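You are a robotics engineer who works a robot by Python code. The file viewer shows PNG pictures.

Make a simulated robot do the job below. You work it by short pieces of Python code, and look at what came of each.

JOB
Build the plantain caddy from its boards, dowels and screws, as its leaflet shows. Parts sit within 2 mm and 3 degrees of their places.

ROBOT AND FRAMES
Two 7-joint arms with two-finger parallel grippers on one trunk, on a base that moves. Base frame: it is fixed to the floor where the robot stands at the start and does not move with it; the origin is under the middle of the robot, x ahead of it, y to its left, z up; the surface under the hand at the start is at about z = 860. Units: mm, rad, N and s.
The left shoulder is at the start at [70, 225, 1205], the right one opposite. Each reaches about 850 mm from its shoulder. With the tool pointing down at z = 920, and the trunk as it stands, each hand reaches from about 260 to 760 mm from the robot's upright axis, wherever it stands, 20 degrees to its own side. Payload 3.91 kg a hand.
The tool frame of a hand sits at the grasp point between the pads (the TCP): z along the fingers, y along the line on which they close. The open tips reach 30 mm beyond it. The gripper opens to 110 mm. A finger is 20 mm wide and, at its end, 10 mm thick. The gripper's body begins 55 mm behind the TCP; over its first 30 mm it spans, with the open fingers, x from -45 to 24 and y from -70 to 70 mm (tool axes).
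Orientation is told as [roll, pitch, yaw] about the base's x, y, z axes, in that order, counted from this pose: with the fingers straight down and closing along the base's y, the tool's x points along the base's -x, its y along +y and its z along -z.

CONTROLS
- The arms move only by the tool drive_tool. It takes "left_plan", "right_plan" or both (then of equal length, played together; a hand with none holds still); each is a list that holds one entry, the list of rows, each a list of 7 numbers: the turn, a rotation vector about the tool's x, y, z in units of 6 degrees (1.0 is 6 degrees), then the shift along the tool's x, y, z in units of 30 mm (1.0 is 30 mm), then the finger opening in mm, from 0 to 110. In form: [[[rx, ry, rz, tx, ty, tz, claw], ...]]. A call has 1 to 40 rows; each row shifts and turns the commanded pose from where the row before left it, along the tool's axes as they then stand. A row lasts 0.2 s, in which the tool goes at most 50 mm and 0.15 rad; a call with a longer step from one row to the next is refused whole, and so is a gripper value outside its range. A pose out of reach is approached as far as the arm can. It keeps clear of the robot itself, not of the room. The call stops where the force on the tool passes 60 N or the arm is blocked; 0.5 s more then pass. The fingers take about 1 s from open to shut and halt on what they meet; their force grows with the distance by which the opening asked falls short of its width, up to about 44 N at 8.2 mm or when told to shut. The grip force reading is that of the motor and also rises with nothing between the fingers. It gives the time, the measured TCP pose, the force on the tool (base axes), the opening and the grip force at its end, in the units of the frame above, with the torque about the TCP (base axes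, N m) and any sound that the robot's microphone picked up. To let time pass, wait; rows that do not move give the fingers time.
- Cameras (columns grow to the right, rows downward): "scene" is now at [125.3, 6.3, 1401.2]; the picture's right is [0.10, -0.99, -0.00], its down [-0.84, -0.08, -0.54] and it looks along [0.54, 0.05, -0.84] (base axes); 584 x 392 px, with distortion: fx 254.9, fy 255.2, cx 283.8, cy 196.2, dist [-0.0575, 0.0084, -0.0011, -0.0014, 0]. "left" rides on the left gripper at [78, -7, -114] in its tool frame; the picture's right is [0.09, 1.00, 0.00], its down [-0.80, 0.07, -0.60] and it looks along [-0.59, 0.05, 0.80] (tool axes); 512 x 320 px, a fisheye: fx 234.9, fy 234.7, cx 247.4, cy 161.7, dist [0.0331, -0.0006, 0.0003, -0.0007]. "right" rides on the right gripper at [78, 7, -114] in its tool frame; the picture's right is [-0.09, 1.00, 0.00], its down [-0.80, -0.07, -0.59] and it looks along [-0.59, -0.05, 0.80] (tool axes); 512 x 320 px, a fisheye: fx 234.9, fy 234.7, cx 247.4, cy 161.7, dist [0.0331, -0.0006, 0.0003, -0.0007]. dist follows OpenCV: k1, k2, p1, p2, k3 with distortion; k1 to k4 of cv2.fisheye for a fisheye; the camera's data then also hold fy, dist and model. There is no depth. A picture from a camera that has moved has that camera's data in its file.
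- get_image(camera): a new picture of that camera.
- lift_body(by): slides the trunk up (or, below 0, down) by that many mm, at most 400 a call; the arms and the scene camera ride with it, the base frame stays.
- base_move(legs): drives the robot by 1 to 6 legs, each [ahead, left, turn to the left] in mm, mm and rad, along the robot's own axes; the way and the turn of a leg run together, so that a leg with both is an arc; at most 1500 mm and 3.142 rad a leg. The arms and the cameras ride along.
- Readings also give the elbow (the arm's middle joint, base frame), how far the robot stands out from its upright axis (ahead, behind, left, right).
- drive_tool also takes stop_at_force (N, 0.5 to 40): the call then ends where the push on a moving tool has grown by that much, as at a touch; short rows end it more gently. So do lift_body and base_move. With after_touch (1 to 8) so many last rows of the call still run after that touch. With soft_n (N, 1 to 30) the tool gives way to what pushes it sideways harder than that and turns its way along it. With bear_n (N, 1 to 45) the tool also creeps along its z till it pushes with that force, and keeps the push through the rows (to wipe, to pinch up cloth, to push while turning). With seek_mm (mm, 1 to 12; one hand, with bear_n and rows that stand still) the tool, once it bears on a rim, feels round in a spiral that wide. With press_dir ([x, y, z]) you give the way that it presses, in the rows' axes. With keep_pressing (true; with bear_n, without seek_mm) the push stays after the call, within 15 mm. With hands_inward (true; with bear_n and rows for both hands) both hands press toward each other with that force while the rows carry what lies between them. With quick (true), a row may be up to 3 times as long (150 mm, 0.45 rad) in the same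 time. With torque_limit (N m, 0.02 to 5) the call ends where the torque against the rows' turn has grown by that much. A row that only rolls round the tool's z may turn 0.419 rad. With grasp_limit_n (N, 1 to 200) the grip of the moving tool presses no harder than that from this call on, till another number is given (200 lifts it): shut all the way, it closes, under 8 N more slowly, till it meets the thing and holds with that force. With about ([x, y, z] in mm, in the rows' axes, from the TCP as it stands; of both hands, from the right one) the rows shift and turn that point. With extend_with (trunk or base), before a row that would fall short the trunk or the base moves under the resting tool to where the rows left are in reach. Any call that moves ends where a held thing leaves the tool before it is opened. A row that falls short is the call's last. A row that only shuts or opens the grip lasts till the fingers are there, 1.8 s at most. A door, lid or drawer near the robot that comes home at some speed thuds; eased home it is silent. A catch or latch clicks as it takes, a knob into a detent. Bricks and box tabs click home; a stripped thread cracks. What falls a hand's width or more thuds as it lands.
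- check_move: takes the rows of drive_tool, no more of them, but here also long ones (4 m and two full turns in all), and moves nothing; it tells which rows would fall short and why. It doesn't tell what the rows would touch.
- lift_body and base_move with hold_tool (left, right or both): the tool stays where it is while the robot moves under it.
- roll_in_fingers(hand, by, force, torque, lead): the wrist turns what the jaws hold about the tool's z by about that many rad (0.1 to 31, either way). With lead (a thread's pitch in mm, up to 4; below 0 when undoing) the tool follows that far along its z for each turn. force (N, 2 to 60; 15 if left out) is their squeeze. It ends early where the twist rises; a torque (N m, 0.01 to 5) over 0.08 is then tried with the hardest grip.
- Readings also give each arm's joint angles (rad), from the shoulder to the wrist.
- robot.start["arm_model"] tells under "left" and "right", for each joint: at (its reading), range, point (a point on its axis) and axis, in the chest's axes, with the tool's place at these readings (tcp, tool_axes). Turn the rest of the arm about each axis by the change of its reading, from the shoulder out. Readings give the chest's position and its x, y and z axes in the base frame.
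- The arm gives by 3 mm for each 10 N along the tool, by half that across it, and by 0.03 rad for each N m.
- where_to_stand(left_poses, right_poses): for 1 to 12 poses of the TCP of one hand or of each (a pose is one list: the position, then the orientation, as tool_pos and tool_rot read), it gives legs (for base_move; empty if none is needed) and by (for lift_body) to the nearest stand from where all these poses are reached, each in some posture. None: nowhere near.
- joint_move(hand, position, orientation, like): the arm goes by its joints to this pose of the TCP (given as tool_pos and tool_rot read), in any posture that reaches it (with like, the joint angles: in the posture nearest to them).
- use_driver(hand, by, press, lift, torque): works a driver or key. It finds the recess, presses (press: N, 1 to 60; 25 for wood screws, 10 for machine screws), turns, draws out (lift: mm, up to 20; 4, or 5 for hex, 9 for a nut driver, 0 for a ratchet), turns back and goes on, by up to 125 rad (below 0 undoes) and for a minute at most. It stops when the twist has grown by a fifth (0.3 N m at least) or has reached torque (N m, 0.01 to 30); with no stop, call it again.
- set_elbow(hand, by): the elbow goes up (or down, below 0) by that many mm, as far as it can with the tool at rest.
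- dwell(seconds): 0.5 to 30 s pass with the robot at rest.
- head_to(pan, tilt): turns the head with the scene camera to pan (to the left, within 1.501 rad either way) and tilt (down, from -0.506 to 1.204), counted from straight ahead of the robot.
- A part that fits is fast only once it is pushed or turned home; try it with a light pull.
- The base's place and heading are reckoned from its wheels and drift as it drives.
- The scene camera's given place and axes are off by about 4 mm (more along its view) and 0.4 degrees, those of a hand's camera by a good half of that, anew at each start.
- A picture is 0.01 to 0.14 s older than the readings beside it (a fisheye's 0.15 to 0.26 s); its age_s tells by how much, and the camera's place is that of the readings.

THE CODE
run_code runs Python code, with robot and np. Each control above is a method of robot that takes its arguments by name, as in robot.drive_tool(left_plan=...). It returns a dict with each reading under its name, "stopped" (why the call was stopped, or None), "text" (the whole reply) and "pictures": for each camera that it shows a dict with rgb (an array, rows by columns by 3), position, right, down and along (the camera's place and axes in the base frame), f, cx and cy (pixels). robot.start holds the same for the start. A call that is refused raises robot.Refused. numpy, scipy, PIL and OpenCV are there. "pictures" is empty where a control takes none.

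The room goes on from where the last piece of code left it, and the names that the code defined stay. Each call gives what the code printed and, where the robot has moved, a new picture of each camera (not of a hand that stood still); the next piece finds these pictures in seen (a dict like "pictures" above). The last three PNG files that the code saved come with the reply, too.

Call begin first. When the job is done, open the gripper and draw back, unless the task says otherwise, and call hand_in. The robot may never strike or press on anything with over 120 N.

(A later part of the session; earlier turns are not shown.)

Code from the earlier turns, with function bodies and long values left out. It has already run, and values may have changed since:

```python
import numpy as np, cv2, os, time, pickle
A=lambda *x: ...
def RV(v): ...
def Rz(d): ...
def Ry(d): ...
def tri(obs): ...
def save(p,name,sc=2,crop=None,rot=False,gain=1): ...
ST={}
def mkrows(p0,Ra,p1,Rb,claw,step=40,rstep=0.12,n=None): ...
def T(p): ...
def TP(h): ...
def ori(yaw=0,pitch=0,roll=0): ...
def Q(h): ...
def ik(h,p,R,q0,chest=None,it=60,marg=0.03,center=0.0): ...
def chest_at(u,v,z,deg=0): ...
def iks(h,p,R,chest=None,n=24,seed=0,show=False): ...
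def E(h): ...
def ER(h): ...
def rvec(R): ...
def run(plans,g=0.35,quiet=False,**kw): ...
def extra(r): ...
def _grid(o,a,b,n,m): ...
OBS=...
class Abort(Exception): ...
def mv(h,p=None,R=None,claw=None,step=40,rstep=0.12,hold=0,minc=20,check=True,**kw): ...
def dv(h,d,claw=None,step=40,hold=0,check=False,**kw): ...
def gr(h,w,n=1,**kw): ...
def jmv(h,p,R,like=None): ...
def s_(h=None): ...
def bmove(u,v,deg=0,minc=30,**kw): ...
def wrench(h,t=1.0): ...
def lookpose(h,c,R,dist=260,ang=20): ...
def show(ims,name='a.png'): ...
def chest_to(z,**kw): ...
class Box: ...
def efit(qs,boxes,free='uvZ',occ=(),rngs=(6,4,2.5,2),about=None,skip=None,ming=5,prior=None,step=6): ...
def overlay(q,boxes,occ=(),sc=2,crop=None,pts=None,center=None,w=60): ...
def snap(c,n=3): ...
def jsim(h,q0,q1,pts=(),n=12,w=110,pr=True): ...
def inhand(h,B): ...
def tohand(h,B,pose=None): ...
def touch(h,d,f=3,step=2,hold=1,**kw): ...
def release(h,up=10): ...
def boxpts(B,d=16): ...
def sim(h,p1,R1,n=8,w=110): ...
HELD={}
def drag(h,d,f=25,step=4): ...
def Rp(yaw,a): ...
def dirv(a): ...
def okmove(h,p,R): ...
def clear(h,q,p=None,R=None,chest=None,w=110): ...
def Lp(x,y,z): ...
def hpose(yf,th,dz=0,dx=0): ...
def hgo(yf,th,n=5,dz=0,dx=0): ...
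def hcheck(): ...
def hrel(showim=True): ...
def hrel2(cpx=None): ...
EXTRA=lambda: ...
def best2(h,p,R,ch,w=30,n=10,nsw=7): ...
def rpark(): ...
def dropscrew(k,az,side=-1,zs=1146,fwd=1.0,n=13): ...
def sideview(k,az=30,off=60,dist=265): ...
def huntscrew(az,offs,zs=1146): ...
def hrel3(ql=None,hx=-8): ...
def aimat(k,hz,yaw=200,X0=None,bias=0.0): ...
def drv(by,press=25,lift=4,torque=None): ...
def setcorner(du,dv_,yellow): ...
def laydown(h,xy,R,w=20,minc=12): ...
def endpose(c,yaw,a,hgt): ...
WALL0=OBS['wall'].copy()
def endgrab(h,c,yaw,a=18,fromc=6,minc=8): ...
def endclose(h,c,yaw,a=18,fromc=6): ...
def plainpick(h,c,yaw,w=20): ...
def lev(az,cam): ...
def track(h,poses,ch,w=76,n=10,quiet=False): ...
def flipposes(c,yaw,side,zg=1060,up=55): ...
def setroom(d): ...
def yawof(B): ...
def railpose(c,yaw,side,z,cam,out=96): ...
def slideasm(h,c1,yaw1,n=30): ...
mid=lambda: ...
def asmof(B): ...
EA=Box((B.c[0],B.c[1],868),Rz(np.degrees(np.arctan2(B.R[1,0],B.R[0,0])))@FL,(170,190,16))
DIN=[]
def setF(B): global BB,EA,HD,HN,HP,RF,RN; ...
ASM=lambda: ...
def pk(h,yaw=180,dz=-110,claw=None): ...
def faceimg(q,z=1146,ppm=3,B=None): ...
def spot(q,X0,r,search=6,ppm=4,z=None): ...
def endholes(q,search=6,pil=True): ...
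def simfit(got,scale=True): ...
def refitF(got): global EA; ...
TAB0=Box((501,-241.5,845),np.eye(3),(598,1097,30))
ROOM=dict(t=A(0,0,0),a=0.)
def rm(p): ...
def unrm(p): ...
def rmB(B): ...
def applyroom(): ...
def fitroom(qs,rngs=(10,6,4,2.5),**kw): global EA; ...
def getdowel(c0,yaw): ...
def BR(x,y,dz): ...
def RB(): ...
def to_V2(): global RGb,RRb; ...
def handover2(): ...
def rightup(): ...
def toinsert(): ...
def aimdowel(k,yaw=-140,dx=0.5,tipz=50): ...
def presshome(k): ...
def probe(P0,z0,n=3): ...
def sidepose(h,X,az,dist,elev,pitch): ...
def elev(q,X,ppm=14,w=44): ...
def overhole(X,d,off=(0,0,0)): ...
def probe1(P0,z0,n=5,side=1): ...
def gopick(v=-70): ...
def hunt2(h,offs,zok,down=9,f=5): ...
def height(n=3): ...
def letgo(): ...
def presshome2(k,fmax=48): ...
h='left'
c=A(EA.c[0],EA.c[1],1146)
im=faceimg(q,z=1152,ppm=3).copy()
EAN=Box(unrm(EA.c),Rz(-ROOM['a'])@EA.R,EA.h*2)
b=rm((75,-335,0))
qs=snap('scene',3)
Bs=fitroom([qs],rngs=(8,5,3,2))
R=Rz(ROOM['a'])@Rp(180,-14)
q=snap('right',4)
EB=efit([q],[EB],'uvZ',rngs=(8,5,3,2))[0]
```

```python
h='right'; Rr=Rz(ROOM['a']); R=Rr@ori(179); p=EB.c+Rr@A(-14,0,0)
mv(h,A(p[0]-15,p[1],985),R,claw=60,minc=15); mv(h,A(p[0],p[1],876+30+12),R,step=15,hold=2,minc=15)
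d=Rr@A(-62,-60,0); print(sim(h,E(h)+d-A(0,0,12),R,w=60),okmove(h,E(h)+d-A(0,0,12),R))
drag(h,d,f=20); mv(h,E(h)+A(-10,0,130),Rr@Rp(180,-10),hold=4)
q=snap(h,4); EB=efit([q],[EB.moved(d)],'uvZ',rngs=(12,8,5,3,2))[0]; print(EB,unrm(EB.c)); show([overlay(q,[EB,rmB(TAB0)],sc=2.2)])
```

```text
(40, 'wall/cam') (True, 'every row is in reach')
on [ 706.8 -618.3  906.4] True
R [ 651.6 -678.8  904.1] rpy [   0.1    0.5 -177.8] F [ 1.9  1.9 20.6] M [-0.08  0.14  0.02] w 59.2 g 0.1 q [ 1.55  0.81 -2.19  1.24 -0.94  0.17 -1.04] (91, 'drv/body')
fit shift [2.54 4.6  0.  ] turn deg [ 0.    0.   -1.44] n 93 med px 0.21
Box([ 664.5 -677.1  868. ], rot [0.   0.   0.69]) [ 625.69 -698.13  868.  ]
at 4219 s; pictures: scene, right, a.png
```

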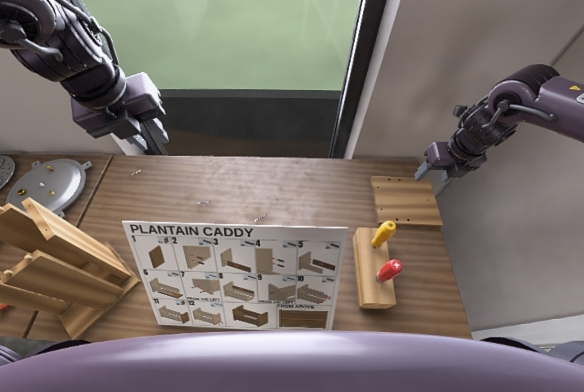

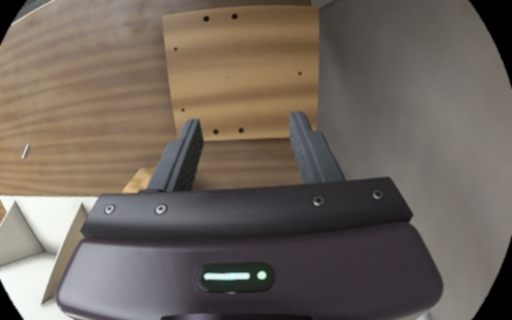

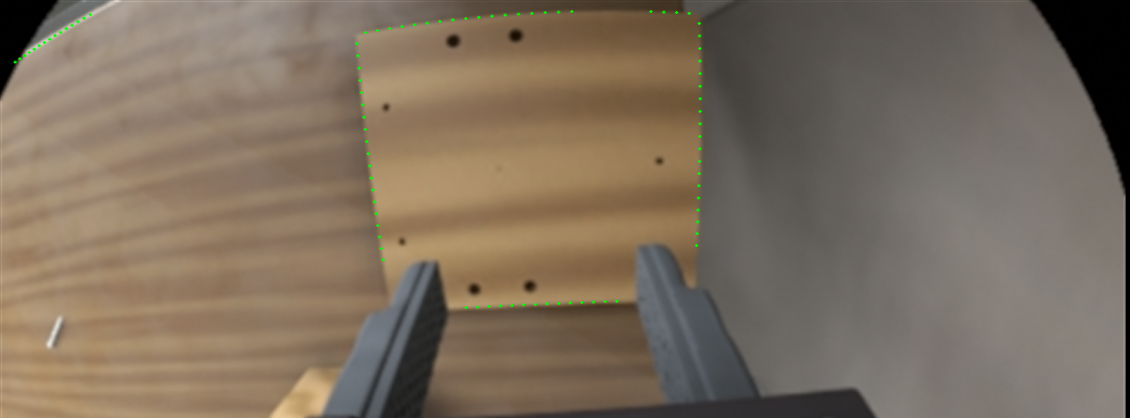

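```python
def drag2(c1,yaw1,f=20,off=0):
    """draw End B to nominal centre c1, nominal yaw yaw1"""
    global EB
    h='right'; Rr=Rz(ROOM['a']); y0=np.degrees(rvec(EB.R))[2]; R=ori(180+y0); p=EB.c+EB.R@A(off,0,0); c=rm((c1[0],c1[1],868)); Q_=Rz(yaw1+ROOM['a']-y0)
    mv(h,A(p[0],p[1],876+30+14),R,claw=60,step=25,hold=2,minc=15); p1=c+Q_@(p-EB.c); p1[2]=906
    s=sim(h,p1,Q_@R,w=60); ok=okmove(h,p1,Q_@R); print(s,ok[0])
    if s[0]<15 or not ok[0]: raise Abort(ok[1][:300])
    if not touch(h,(0,0,-25),3,1.5): raise Abort('no touch')
    p1[2]=E(h)[2]; n=int(min(32,max(6,np.linalg.norm(p1-E(h))/4))); rows=[[0,0,0,0,0,0,60]]*5+mkrows(E(h),ER(h),p1,Q_@R,60,n=n)+[[0,0,0,0,0,0,60]]*3
    r=run({h:rows},bear_n=f); s_(h); release(h,14); EB=Box(c,Q_@EB.R,EB.h*2)
def lookEB(dz=135,back=10):
    global EB
    h='right'; mv(h,E(h)+A(-back,0,dz),Rz(ROOM['a'])@Rp(180,-8),hold=4,minc=15); q=snap(h,4); EB=efit([q],[EB],'uvZ',rngs=(10,6,4,2.5,2))[0]; print(unrm(EB.c),np.degrees(rvec(EB.R))[2]-ROOM['a']); return q
drag2((598,-708),0.5); drag2((500,-708),0.5); q=lookEB()
BLK=rmB(Box((413,-562,895),np.eye(3),(192,72,70))); qs=snap('scene',3); show([overlay(q,[EB,BLK],sc=2),overlay(qs,[EB,BLK],center=EB.c,w=70,sc=3)])
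```

```text
(80, 'wall/cam') True
R [ 644.2 -684.8  906.2] rpy [   0.     1.  -176.9] F [ 6.1  3.1 20.1] M [-0.09  0.   -0.18] w 59.2 g 0.1 q [ 1.51  0.86 -2.13  1.27 -0.96  0.13 -1.08] (88, 'drv/body')
(61, 'drv/body') True
R [ 547.1 -691.5  906.4] rpy [   0.     1.1 -176.3] F [ 8.3 -1.7 21.2] M [-0.02 -0.03  0.1 ] w 59.6 g 0.0 q [ 1.52  1.16 -2.13  1.67 -0.95 -0.09 -1.05] (60, 'drv/fing')
fit shift [9.75 5.91 0.  ] turn deg [ 0.    0.   -1.89] n 96 med px 0.17
[ 510.05 -702.61  868.  ] -1.3884357939039722
at 4243 s; pictures: scene, right, a.png
```

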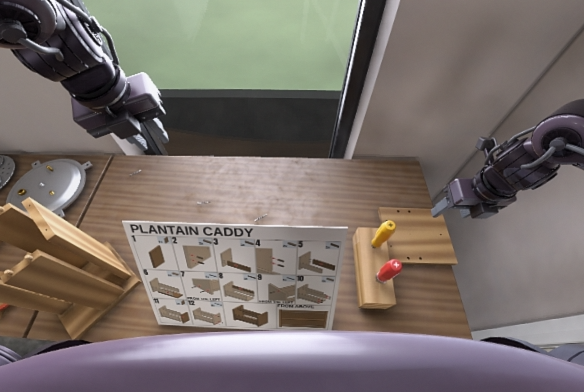

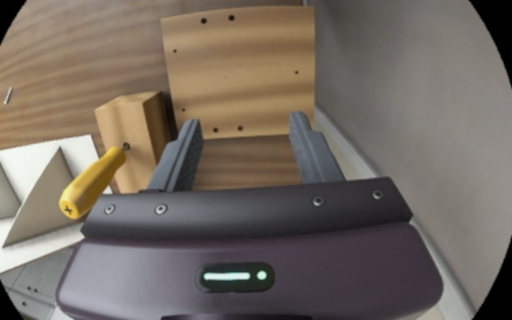

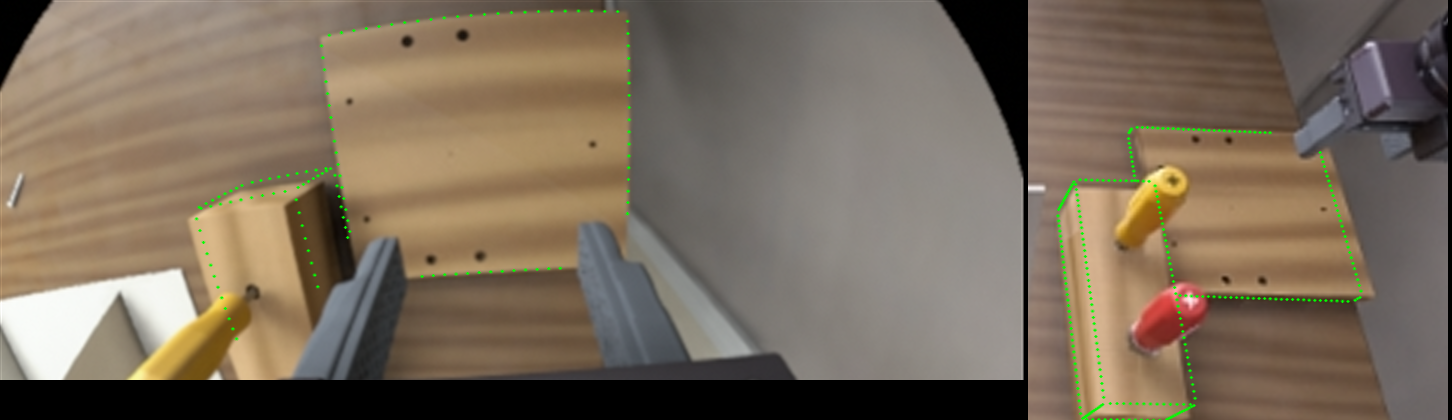

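```python
b=rm((-75,-355,0)); bmove(b[0],b[1],ROOM['a']-5,hold_tool='right'); s_('right'); q=snap('right',4); EB=efit([q],[EB],'uvZ',rngs=(8,5,3,2))[0]; print(unrm(EB.c))
drag2((400,-705),0.5); drag2((300,-705),0.5,off=15); q=lookEB(dz=150,back=40)
T_=rmB(TAB0); show([overlay(q,[EB,T_],sc=2.2)])
```

```text
base [ -58.4  -371.34   -1.99] None
R [ 527.6 -696.8 1053.7] rpy [   0.1    8.  -177.3] F [ 0.5 -1.1 -0.4] M [ 0.    0.01 -0.04] w 59.7 g 0.0 q [ 1.7   0.77 -1.9   1.33 -1.23  0.08 -1.08] (85, 'drv/fing')
fit shift [-2.53 -2.6   0.  ] turn deg [ 0.   0.  -0.1] n 95 med px 0.05
[ 507.38 -705.08  868.  ]
(58, 'drv/fing') True
R [ 443.8 -693.2  906.2] rpy [   0.1    0.5 -176.6] F [ 3.9  0.5 20.1] M [-0.09  0.11  0.01] w 59.6 g 0.1 q [ 1.42  0.81 -1.94  1.38 -1.07 -0.02 -1.08] (57, 'drv/fing')
(38, 'wall/upper') True
R [ 360.2 -697.5  905.8] rpy [   0.     0.6 -176.5] F [ 7.   0.6 19.2] M [-0.09  0.01  0.05] w 59.6 g 0.0 q [ 1.39  1.05 -1.93  1.73 -1.06 -0.17 -1.02] (41, 'wall/upper')
Traceback (most recent call last):
  File "code353", line 2, in <module>
    drag2((400,-705),0.5); drag2((300,-705),0.5,off=15); q=lookEB(dz=150,back=40)
                                                           ~~~~~~^^^^^^^^^^^^^^^^
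  File "code352", line 13, in lookEB
    h='right'; mv(h,E(h)+A(-back,0,dz),Rz(ROOM['a'])@Rp(180,-8),hold=4,minc=15); q=snap(h,4); EB=efit([q],[EB],'uvZ',rngs=(10,6,4,2.5,2))[0]; print(unrm(EB.c),np.degrees(rvec(EB.R))[2]-ROOM['a']); return q
               ~~^^^^^^^^^^^^^^^^^^^^^^^^^^^^^^^^^^^^^^^^^^^^^^^^^^^^^^^^^^^^^^
Abort: clearance (3, 'wall/upper')
at 4274 s; pictures: scene, right, left
```

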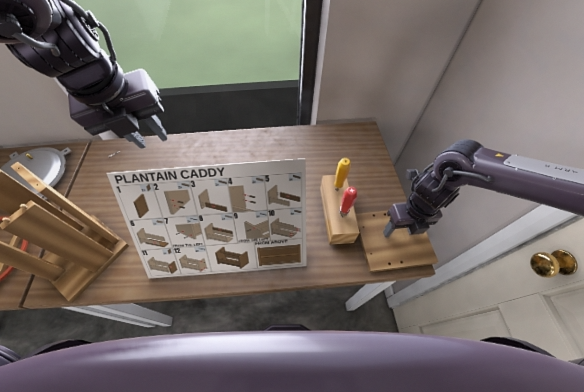

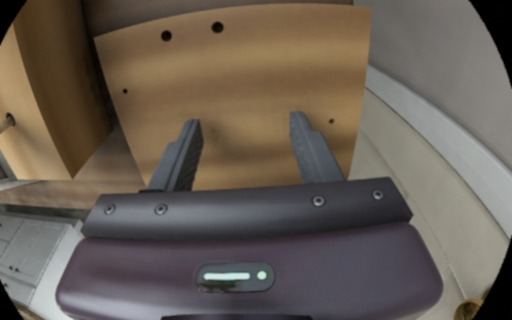

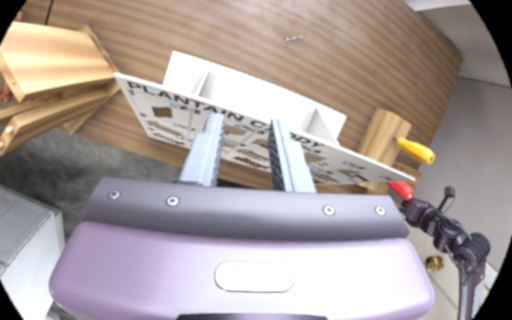

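```python
qa=snap('scene',2); dv('right',(0,0,20)); b=rm((-190,-335,0)); bmove(b[0],b[1],ROOM['a']-8,hold_tool='right'); qb=snap('scene',2)
q=lookEB(dz=130,back=45); s_('right'); show([overlay(q,[EB,rmB(TAB0)],sc=2.2)]); save(qb,'b.png',2)
```

```text
base [-169.5  -361.34   -4.92] None
fit shift [4.59 3.66 0.  ] turn deg [ 0.    0.   -0.17] n 75 med px 0.09
[ 304.78 -701.59  868.  ] 0.333213059473803
R [ 306.5 -702.1 1066.9] rpy [   0.1    8.  -176.7] F [ 0.   0.4 -0.3] M [0.02 0.01 0.01] w 59.7 g 0.1 q [ 1.7   1.05 -1.78  1.77 -1.34 -0.04 -0.99] (47, 'wall/upper')
at 4280 s; pictures: scene, right, left, a.png, b.png
```

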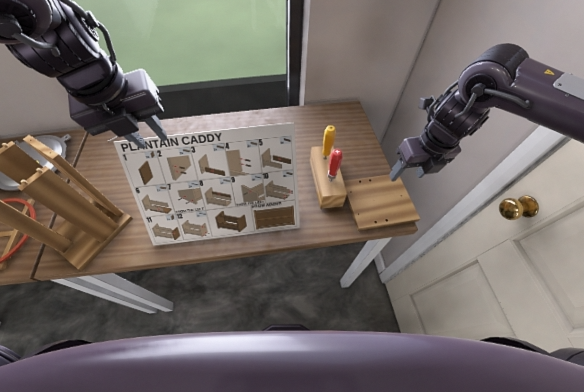

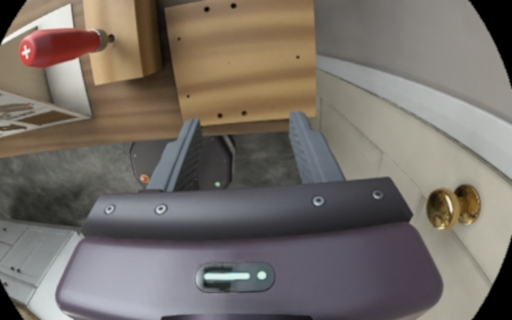

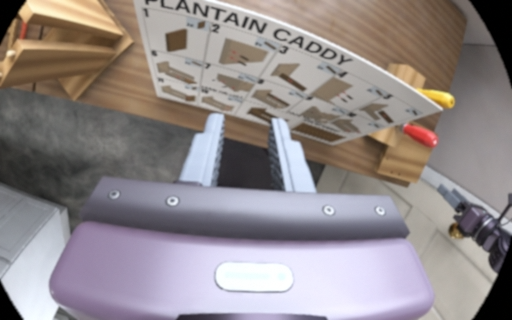

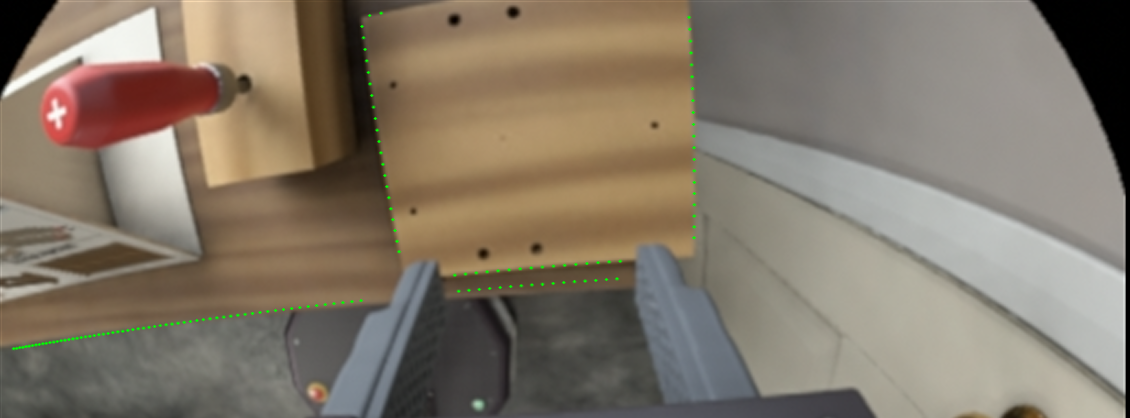

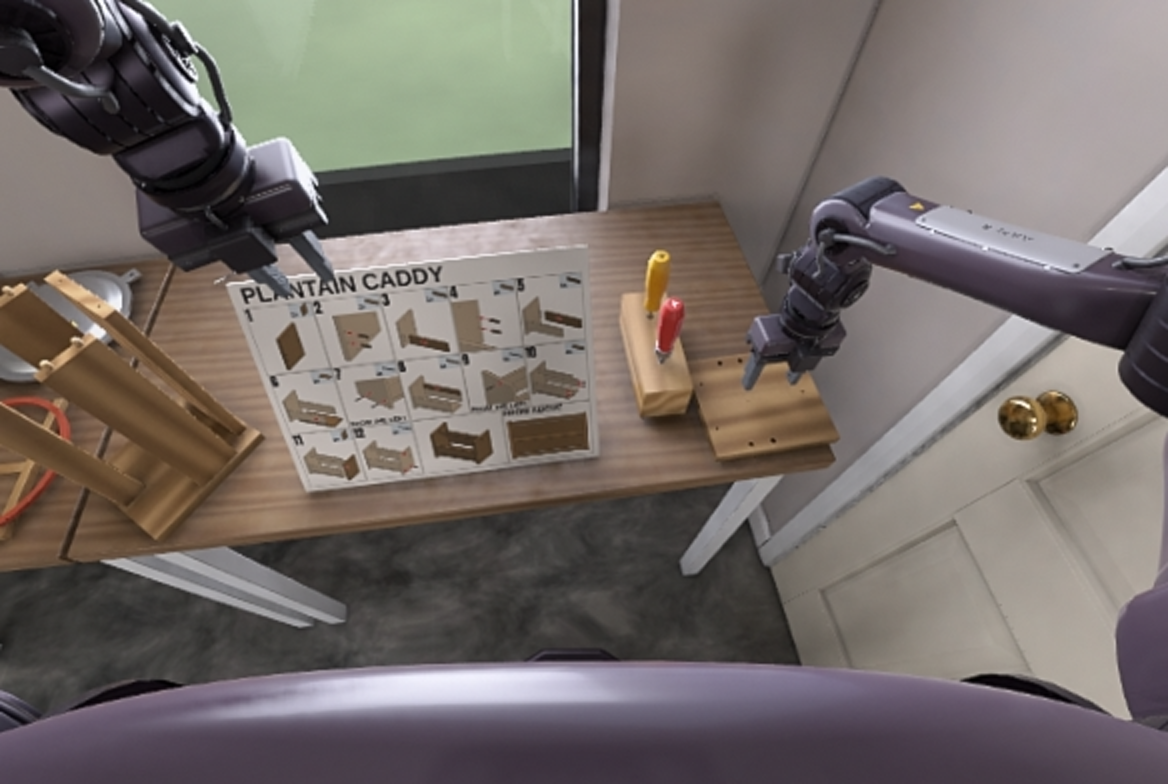

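```python
K,e=tri([(qb,(510,209)),(q,(443,209))]); print(K,e,unrm(K))
KN=unrm(K); KNOB=np.array([KN+A(x,y,z) for x in(-30,0,30) for y in(-60,-30,0,25) for z in(-30,0,30)]); WALL0=np.vstack([WALL0,KNOB]); applyroom()
for b in ((-350,-450,1250,0),(-400,-400,1250,-10),(-350,-350,1200,-20),(-380,-480,1200,0),(-300,-300,1230,-30)):
    bb=rm((b[0],b[1],0)); ch=chest_at(bb[0],bb[1],b[2],b[3]+ROOM['a']); az=ROOM['a']
    ps=[(rm((90,-729,868)),lev(az,270)),(rm((160,-729,868)),lev(az,270)),(rm((150,-720,1020)),lev(az,270)),(rm((150,-720,1020)),lev(az,210)),(rm((150,-720,1020)),lev(az,150)),(rm((150,-720,1020)),lev(az,90))]
    print(b); [print('   ',x) for x in track('right',ps,ch,w=40)[:2]]
```

```text
[ 199.04 -945.57 1021.71] [1.39, 2.15] [ 146.61 -941.42 1021.71]
(-350, -450, 1250, 0)
    (True, 0.31, (-41, 'wall/upper'), [-0.4, 0.8, -0.6, 1.8, 0.8, 0.1, 2.2], [-0.2, 1.1, -0.7, 2.2, 0.9, -0.3, -0.9], [-308.0, -903.0, 1038.0])
    (True, 0.3, (-26, 'wall/upper'), [-0.6, 0.1, 0.1, 1.9, 0.0, 0.3, 1.7], [-0.3, 1.0, -0.5, 2.2, 0.8, -0.3, -1.0], [-395.0, -750.0, 997.0])
(-400, -400, 1250, -10)
    (True, 0.58, (32, 'wall/upper'), [-0.1, 0.7, -0.6, 1.6, 0.5, 0.2, 2.2], [0.2, 0.9, -0.8, 1.9, 0.5, -0.3, -0.8], [-369.0, -838.0, 1007.0])
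    (True, 0.58, (48, 'wall/upper'), [-0.3, 0.1, 0.1, 1.7, -0.2, 0.2, 1.7], [0.1, 0.9, -0.7, 1.9, 0.5, -0.3, -0.8], [-403.0, -701.0, 960.0])
(-350, -350, 1200, -20)
    (True, 0.51, (77, 'wall/upper'), [0.0, 0.9, -0.8, 1.8, 0.5, 0.1, 2.3], [0.3, 1.0, -0.7, 2.0, 0.3, -0.3, -0.7], [-375.0, -833.0, 998.0])
    (True, 0.51, (96, 'wall/upper'), [-0.3, 0.2, 0.1, 1.8, -0.4, 0.1, 1.7], [0.2, 0.9, -0.6, 2.0, 0.2, -0.3, -0.8], [-398.0, -649.0, 911.0])
(-380, -480, 1200, 0)
    (True, 0.26, (-51, 'wall/upper'), [-0.6, 0.2, -0.1, 2.0, 0.2, 0.1, 1.7], [-0.0, 1.0, -0.6, 2.2, 0.7, -0.5, -1.0], [-406.0, -801.0, 942.0])
    (True, 0.27, (-47, 'wall/upper'), [-0.2, 0.9, -0.9, 1.9, 1.0, -0.1, 2.2], [0.1, 1.1, -0.8, 2.2, 0.9, -0.5, -1.0], [-275.0, -959.0, 1002.0])
(-300, -300, 1230, -30)
    (True, 0.62, (111, 'wall/cam'), [-0.0, 0.7, -0.6, 1.6, 0.2, 0.3, 2.2], [0.3, 0.9, -0.8, 1.9, 0.2, -0.1, -0.7], [-393.0, -738.0, 999.0])
    (True, 0.58, (111, 'wall/cam'), [-0.2, 0.2, 0.1, 1.6, -0.6, 0.2, 1.7], [0.2, 0.8, -0.6, 1.9, 0.1, -0.1, -0.8], [-366.0, -595.0, 936.0])
at 4280 s; pictures: none, as the robot has not moved
```

```python
drag2((232,-703),0.3,off=30); q=lookEB(dz=120,back=-5); s_('right'); show([overlay(q,[EB,rmB(TAB0)],sc=2.2)])
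```

```text
(55, 'drv/fing') True
R [ 308.  -699.4  907.3] rpy [   0.     1.  -176.6] F [ 7.1  0.8 20.4] M [-0.08 -0.02  0.02] w 59.6 g 0.1 q [ 1.42  0.84 -1.92  1.44 -1.08 -0.05 -1.11] (63, 'drv/body')
fit shift [3.37 0.97 0.  ] turn deg [0.   0.   0.23] n 68 med px 0.07
[ 235.42 -702.21  868.  ] 0.5275142147262559
R [ 305.8 -700.6 1038.1] rpy [   0.     7.8 -176.5] F [-0.  -0.8  0. ] M [ 0.   -0.02 -0.01] w 59.7 g 0.1 q [ 1.64  1.04 -1.78  1.75 -1.3  -0.07 -1.01] (48, 'wall/upper')
at 4294 s; pictures: scene, right, a.png
```

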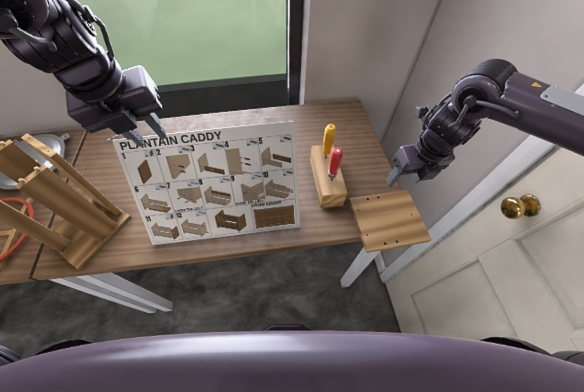

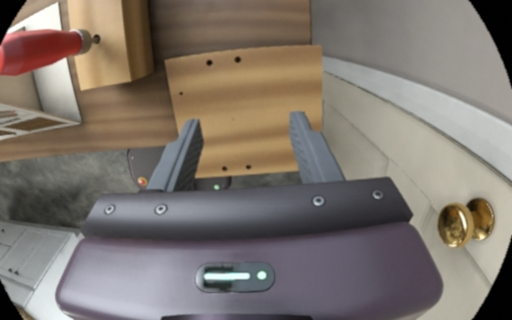

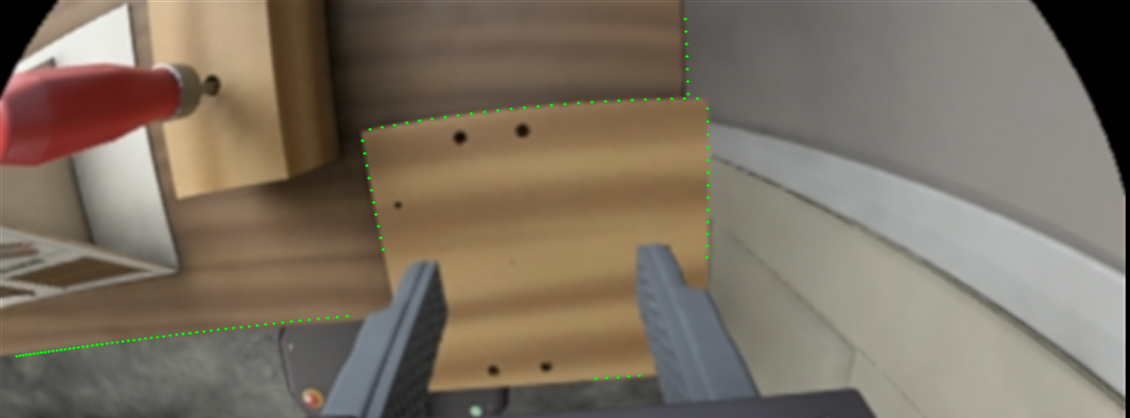

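```python
mv('right',rm((255,-670,1130)),Rz(ROOM['a'])@Rp(180,-15),claw=40); b=rm((-320,-320,0)); bmove(b[0],b[1],ROOM['a']-25)
qs=snap('scene',3); Bs=fitroom([qs],rngs=(8,5,3,2)); EB=efit([qs],[EB],'uvZ',rngs=(8,5,3,2))[0]; print(unrm(EB.c))
OBS['tab']=np.vstack([rm(_grid((202,-790,860),(0,1100,0),(0,0,-30),56,2)),rm(_grid((235,-790,830),(0,42,0),(0,0,-200),3,9)),boxpts(EB,14)])
p=rm((30,-640,1060)); R=lev(ROOM['a'],270); sol=iks('right',p,R,n=12,show=True)
for s in sol[:3]: jsim('right',Q('right'),s[1],w=40)
s_(); show([overlay(qs,Bs+[EB],sc=2)])
```

```text
base [-302.2  -349.29  -22.28] None
fit shift [-9.69 -0.41  0.  ] turn deg [ 0.    0.   -0.29] n 433 med px 0.31
room {'t': array([ -6.17, -11.56,   0.  ]), 'a': 2.767481077855478}
fit shift [-2.76 -7.66  0.  ] turn deg [0.   0.   1.13] n 127 med px 0.23
[ 244.34 -710.7   868.  ]
  m0.36 [ 0.33  1.14 -1.44  2.15  0.92 -0.08  2.26] elb [-374. -847. 1203.]
  m0.33 [-0.61  0.2   0.    2.19 -0.32  0.05  1.73] elb [-483. -582. 1084.]
clear (33, 'wall/upper') lo [ -70. -794.  996.] hi [ 132. -552. 1275.]
clear (38, 'wall/upper') lo [ -70. -793. 1050.] hi [ 139. -360. 1275.]
L [ 215.9 -298.5 1232.9] rpy [  5.6  14.2 179.1] F [-0.2 -0.7  0.2] M [0.02 0.   0.  ] w 30.3 g 0.0 q [ 2.53  0.93 -2.18  2.08 -1.35  0.33 -0.15] (193, 'leaf/fing')
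R [  47.1 -778.4 1130.3] rpy [  0.1  15.1 165.8] F [ 1.1  1.1 -1.2] M [ 0.01 -0.03  0.  ] w 39.6 g 0.0 q [ 1.98  1.1  -1.89  2.   -1.35  0.01 -0.81] (39, 'wall/upper')
at 4298 s; pictures: scene, right, left, a.png
```

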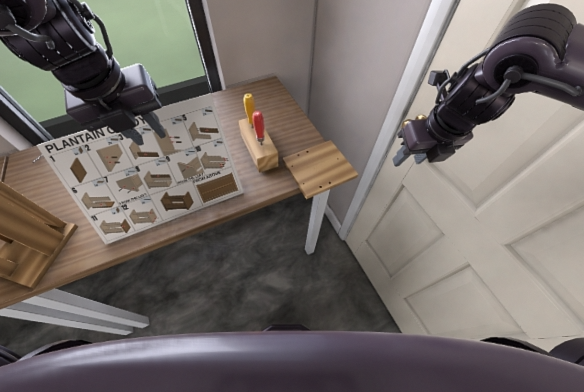

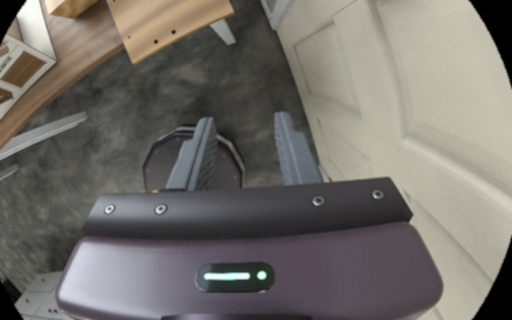

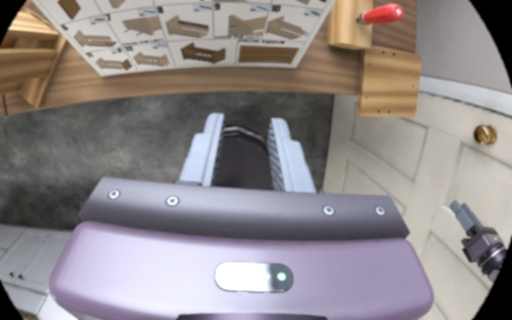

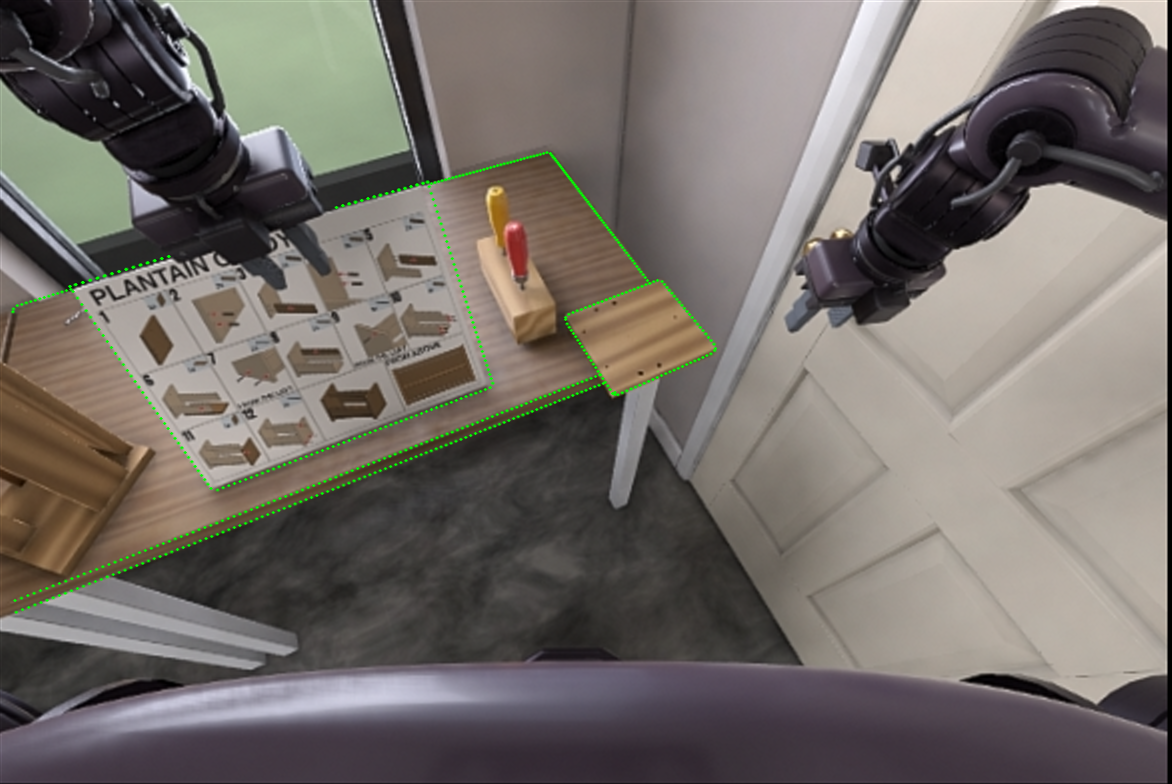

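```python
mv('right',rm((130,-620,1130)),Rz(ROOM['a'])@Rp(180,-20)); s_('right')
p=rm((70,-620,1040)); R=lev(ROOM['a'],270); sol=iks('right',p,R,n=12,show=True)
best=max(sol[:3],key=lambda s:min(jsim('right',Q('right'),s[1],w=40)[0][0],s[0]*250)); print(best[1])
r=jmv('right',p,R,like=best[1]); print(extra(r)); s_('right'); print(T(ST['right_elbow']))
```

```text
R [ 155.1 -624.4 1131. ] rpy [  -0.1   20.  -177.2] F [ 0.4 -0.6 -0.1] M [-0.02  0.01  0.01] w 39.6 g 0.0 q [ 1.87  0.61 -1.81  1.84 -1.19 -0.04 -0.76] (88, 'wall/upper')
  m0.51 [ 0.37  0.96 -1.43  2.    0.89 -0.11  2.24] elb [-343. -827. 1171.]
  m0.47 [-0.47  0.24 -0.17  2.05 -0.17  0.06  1.69] elb [-452. -601. 1075.]
clear (67, 'wall/upper') lo [ -31. -645.  996.] hi [ 204. -456. 1280.]
clear (88, 'wall/upper') lo [ -31. -626. 1040.] hi [ 204. -303. 1280.]
[-0.47  0.24 -0.17  2.05 -0.17  0.06  1.69]

R [  94.2 -628.  1039.8] rpy [ 90.1  -0.1 -87.4] F [ 0.9 -0.5  0.3] M [ 0.01  0.02 -0.01] w 39.6 g 0.1 q [-0.48  0.23 -0.17  2.05 -0.17  0.06  1.68] (140, 'tab/fing')
[-453.42 -601.85 1074.9 ]
at 4305 s; pictures: scene, right
```

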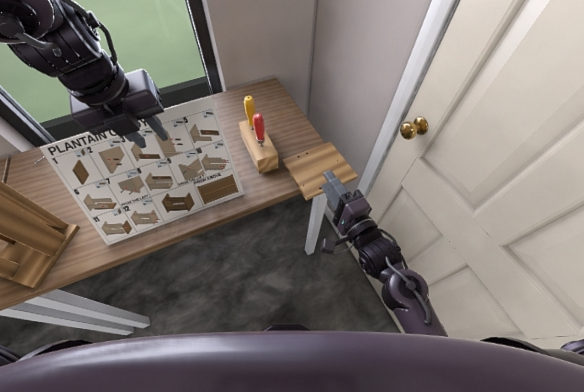

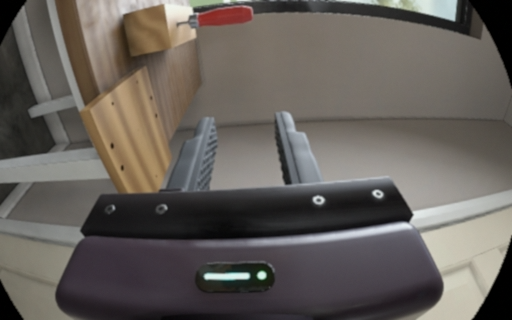

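```python
h='right'; chest_to(1250); EB=EB.moved((-8,8,0),(0,0,-0.018)); yb=np.degrees(rvec(EB.R))[2]; R=lev(yb,270)
gp=lambda back,z=868: EB.pt((-85-back,-28,z-868))
mv(h,gp(60,950),R,claw=44,hold=4); q1=snap(h,4); ql=snap('left',3)
EB=efit([q1],[EB],'uvZ',rngs=(8,5,3,2))[0]; print(EB,unrm(EB.c))
yb=np.degrees(rvec(EB.R))[2]; R=lev(yb,270); mv(h,gp(55,868),R,step=20,hold=4,minc=10); q2=snap(h,4); B2=efit([q2],[EB],'z',rngs=(4,3,2))[0]; s_(h)
show([overlay(q1,[EB,rmB(TAB0)],sc=2.2,crop=(60,0,360,190)),overlay(q2,[B2,rmB(TAB0)],sc=2.2,crop=(100,0,400,190))])
```

```text
fit shift [ 8.46 -0.71  0.  ] turn deg [ 0.    0.   -0.69] n 80 med px 0.13
Box([ 272.7 -702.3  868. ], rot [0. 0. 3.]) [ 245.15 -703.44  868.  ]
fit shift [ 0.    0.   -0.04] turn deg [0. 0. 0.] n 48 med px 0.20
R [ 133.6 -737.7  867.5] rpy [ 90.1   0.1 -86.9] F [ 0.   0.1 -0.2] M [ 0.04 -0.02  0.01] w 43.6 g 0.1 q [-0.2   0.31 -0.06  1.58 -0.31  0.3   1.78] (27, 'tab/fing')
at 4310 s; pictures: scene, right, left, a.png
```

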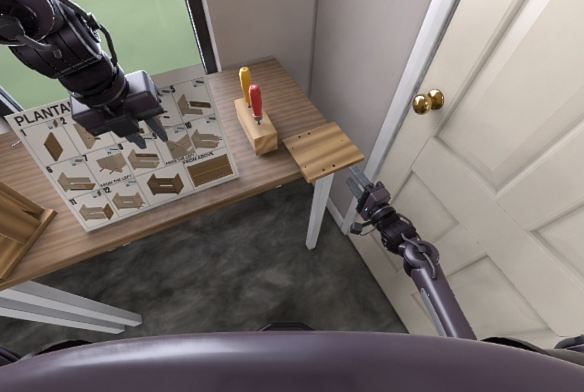

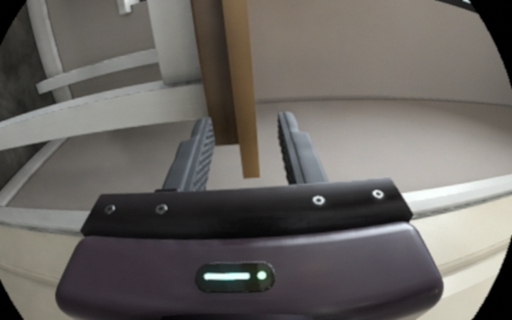

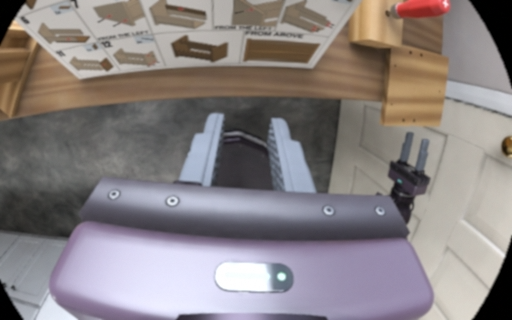

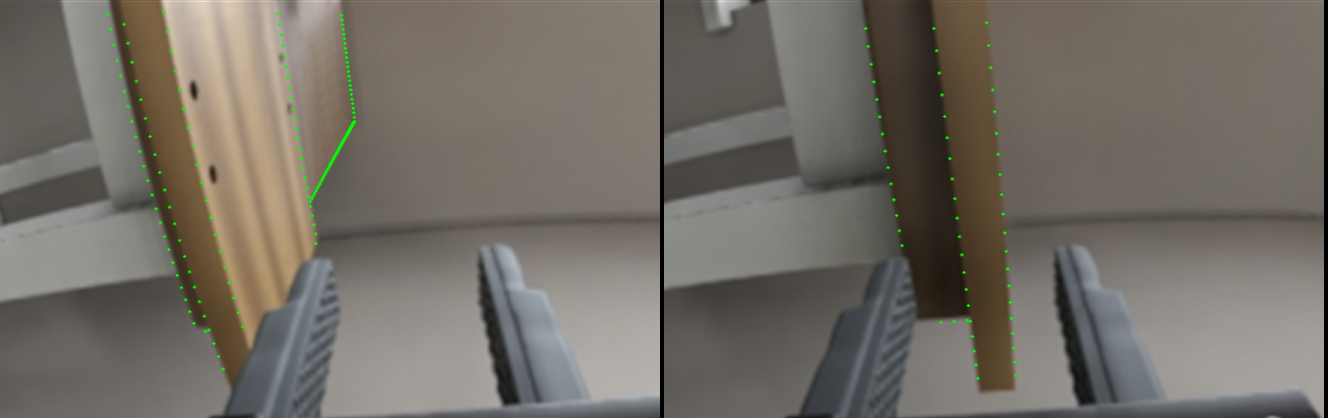

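```python
OBS.pop('tab'); mv(h,gp(10),R,claw=32,step=8,hold=2); s=touch(h,R[:,2]*26,3,1.5); e=EB.R.T@(TP(h)-EB.c); print(s,e)
if s: dv(h,-R[:,2]*3.5,hold=2)
gr(h,0,2); s_(h); e=EB.R.T@(TP(h)-EB.c); print(e)
dv(h,(0,0,15),step=4,hold=2); print(wrench(h,1)); s_(h)
HELD[h]=tohand(h,Box(EB.c+A(0,0,15),EB.R,EB.h*2)); print(HELD[h].c,HELD[h].R)
```

```text
stopped in row 19 (right hand): the force on the tool changed by as much as was asked; the commanded pose now lies on the row's line, as far along as the tool got [-72.69 -27.44   0.6 ]
R [ 197.9 -734.9  867.8] rpy [ 90.    0.1 -86.9] F [ 0.8 -0.2  2.7] M [-0.01  0.08  0.  ] w 15.5 g 44.0 q [ 0.    0.26 -0.14  1.41 -0.29  0.26  1.76] (168, 'wall/body')
[-76.32 -28.58  -0.2 ]
(array([-0.19,  0.46, -2.9 ]), array([-0.14,  0.25, -0.02]))
R [ 198.1 -734.7  883.2] rpy [ 89.9   0.1 -86.9] F [-0.2  0.5 -2.9] M [-0.14  0.25 -0.02] w 15.5 g 43.7 q [-0.01  0.27 -0.13  1.47 -0.29  0.22  1.78] (165, 'wall/body')
[27.98  0.61 76.05] [[-0.  1. -0.]
 [-0.  0.  1.]
 [ 1.  0.  0.]]
at 4321 s; pictures: scene, right
```

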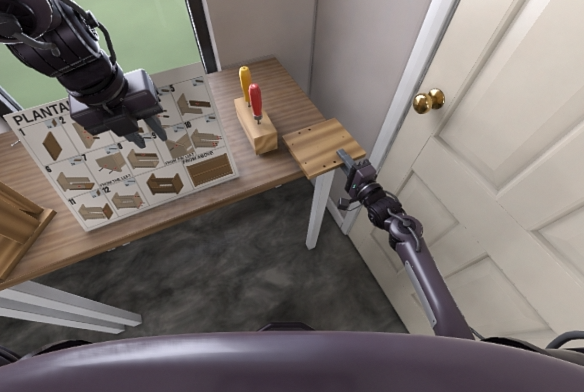

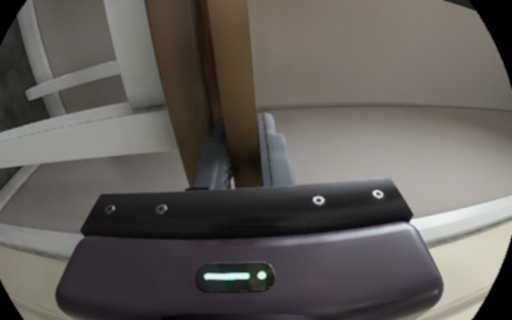

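```python
OBS['tab']=rm(_grid((202,-790,860),(0,300,0),(300,0,0),16,16))
def levp(az,cam,pitch): return RV(dirv(az+90)*np.radians(pitch))@lev(az,cam)
P1=E(h)+A(-10,-5,205); mv(h,E(h)+A(-10,-5,110),None,step=20,minc=5); mv(h,P1,levp(yb,270,28),step=20,rstep=.08)
for c_ in (225,180,135,90): print(c_,okmove(h,P1,levp(yb,c_,28))[0] if c_>100 else '',clear(h,ik(h,P1,levp(yb,c_,28),Q(h))[0],w=16))
mv(h,P1,levp(yb,185,28),rstep=.14); mv(h,P1,levp(yb,90,28),rstep=.14); mv(h,P1,lev(yb,90),rstep=.08,hold=3); print(wrench(h,1)); s_(h)
qs=snap('scene',3); ql=snap('left',3); B=inhand(h,HELD[h]); show([overlay(qs,[B],center=B.c,w=70,sc=4),overlay(ql,[B],center=B.c,w=70,sc=4)])
```

```text
225 True (71, 'drv/held')
180 True (43, 'tab/held')
135 True (71, 'wall/upper')
90  (59, 'wall/held')
(array([-0.42,  0.73, -3.5 ]), array([ 0.06,  0.25, -0.01]))
R [ 187.5 -739.3 1087.6] rpy [-89.7   0.1  93.3] F [-0.4  0.7 -3.5] M [ 0.06  0.25 -0.01] w 15.5 g 44.2 q [ 0.34  1.04 -0.69  2.01  0.18 -0.21 -0.59] (65, 'wall/held')
at 4333 s; pictures: scene, right, a.png
```

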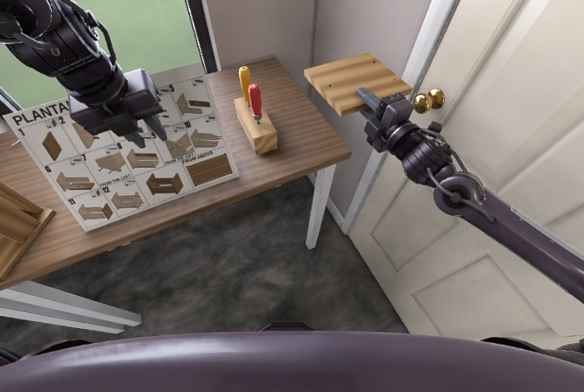

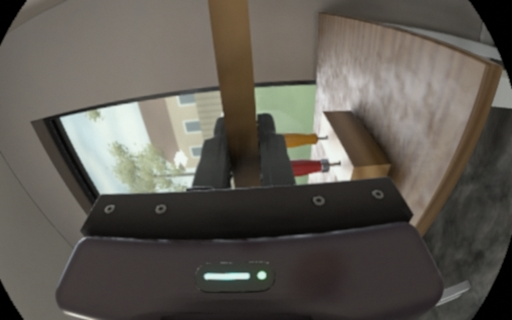

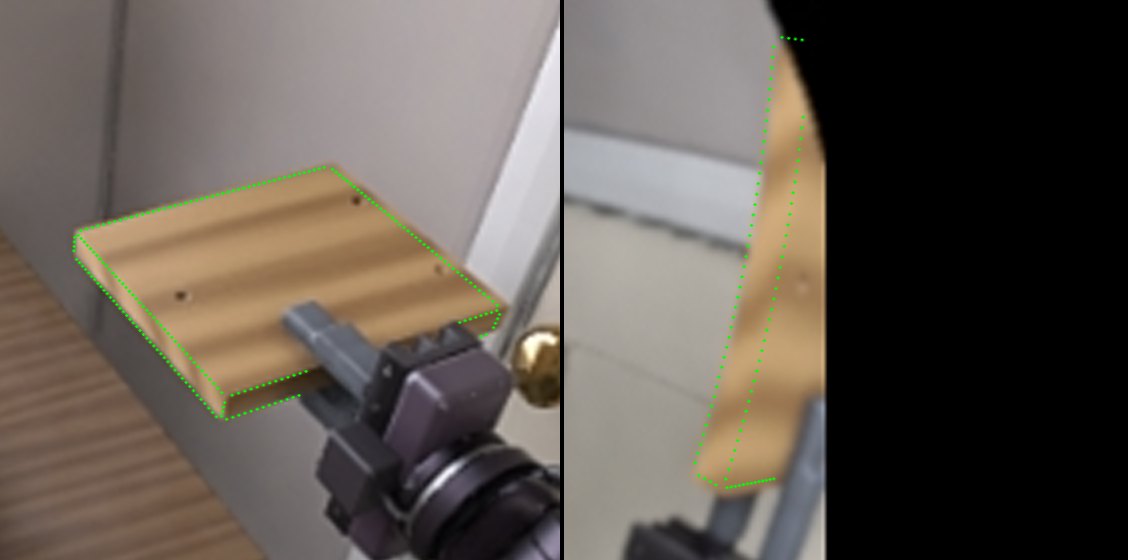

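```python
OBS.pop('tab',None); chest_to(1440); h='right'
mv(h,BR(450,-150,-150),RB()@lev(35,90)); s_(h)
b=rm((-200,-60,0)); bmove(b[0],b[1],ROOM['a']-25); mv('left',BR(430,300,-90),RB()@Ry(-15)@ori(200)); b=rm((-165,-25,0)); bmove(b[0],b[1],ROOM['a']+8)
qs=snap('scene',3); qs['occ']+= [inhand(h,HELD[h])]; setF(Box(rm(EAN.c),Rz(ROOM['a'])@EAN.R,EA.h*2)); Bs=efit([qs],ASM(),'uvZ',rngs=(10,6,4,2.5,2)); setF(Bs[0]); print(EA); Br=fitroom([qs],rngs=(6,4,2)); s_()
show([overlay(qs,Bs+[inhand(h,HELD[h])],sc=2)])
```

```text
R [  57.9 -658.3 1288.5] rpy [-90.2  -0.4 102.5] F [-0.7 -1.  -4.5] M [0.03 0.29 0.  ] w 15.5 g 43.8 q [-0.06  1.48 -0.69  2.44  0.55 -0.12 -0.61] (130, 'wall/fore')
base [-202.7   -75.72  -22.1 ] None
base [-169.3   -46.88   10.9 ] None
fit shift [ 5.68 -0.81  0.  ] turn deg [0.   0.   1.37] n 636 med px 0.30
Box([326.4 188.4 868. ], rot [159.62  83.19   0.  ])
fit shift [15.17  5.27  0.  ] turn deg [0.   0.   0.35] n 312 med px 0.40
room {'t': array([ 7.66, -8.91,  0.  ]), 'a': 3.119080514349119}
L [ 196.3  327.2 1347.2] rpy [   5.4   14.  -148.7] F [-0.  -0.1  0.3] M [-0.01 -0.02 -0.02] w 30.3 g 0.1 q [ 2.71  1.13 -2.28  2.15 -1.47  0.34 -0.32] (189, 'asm/fing')
R [ 300.3 -110.3 1288.8] rpy [-90.3  -0.3 135.4] F [-0.5 -0.8 -3.8] M [-0.14  0.28  0.  ] w 15.5 g 44.1 q [-0.06  1.48 -0.69  2.44  0.56 -0.12 -0.61] (142, 'asm/held')
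at 4344 s; pictures: scene, right, left, a.png
```

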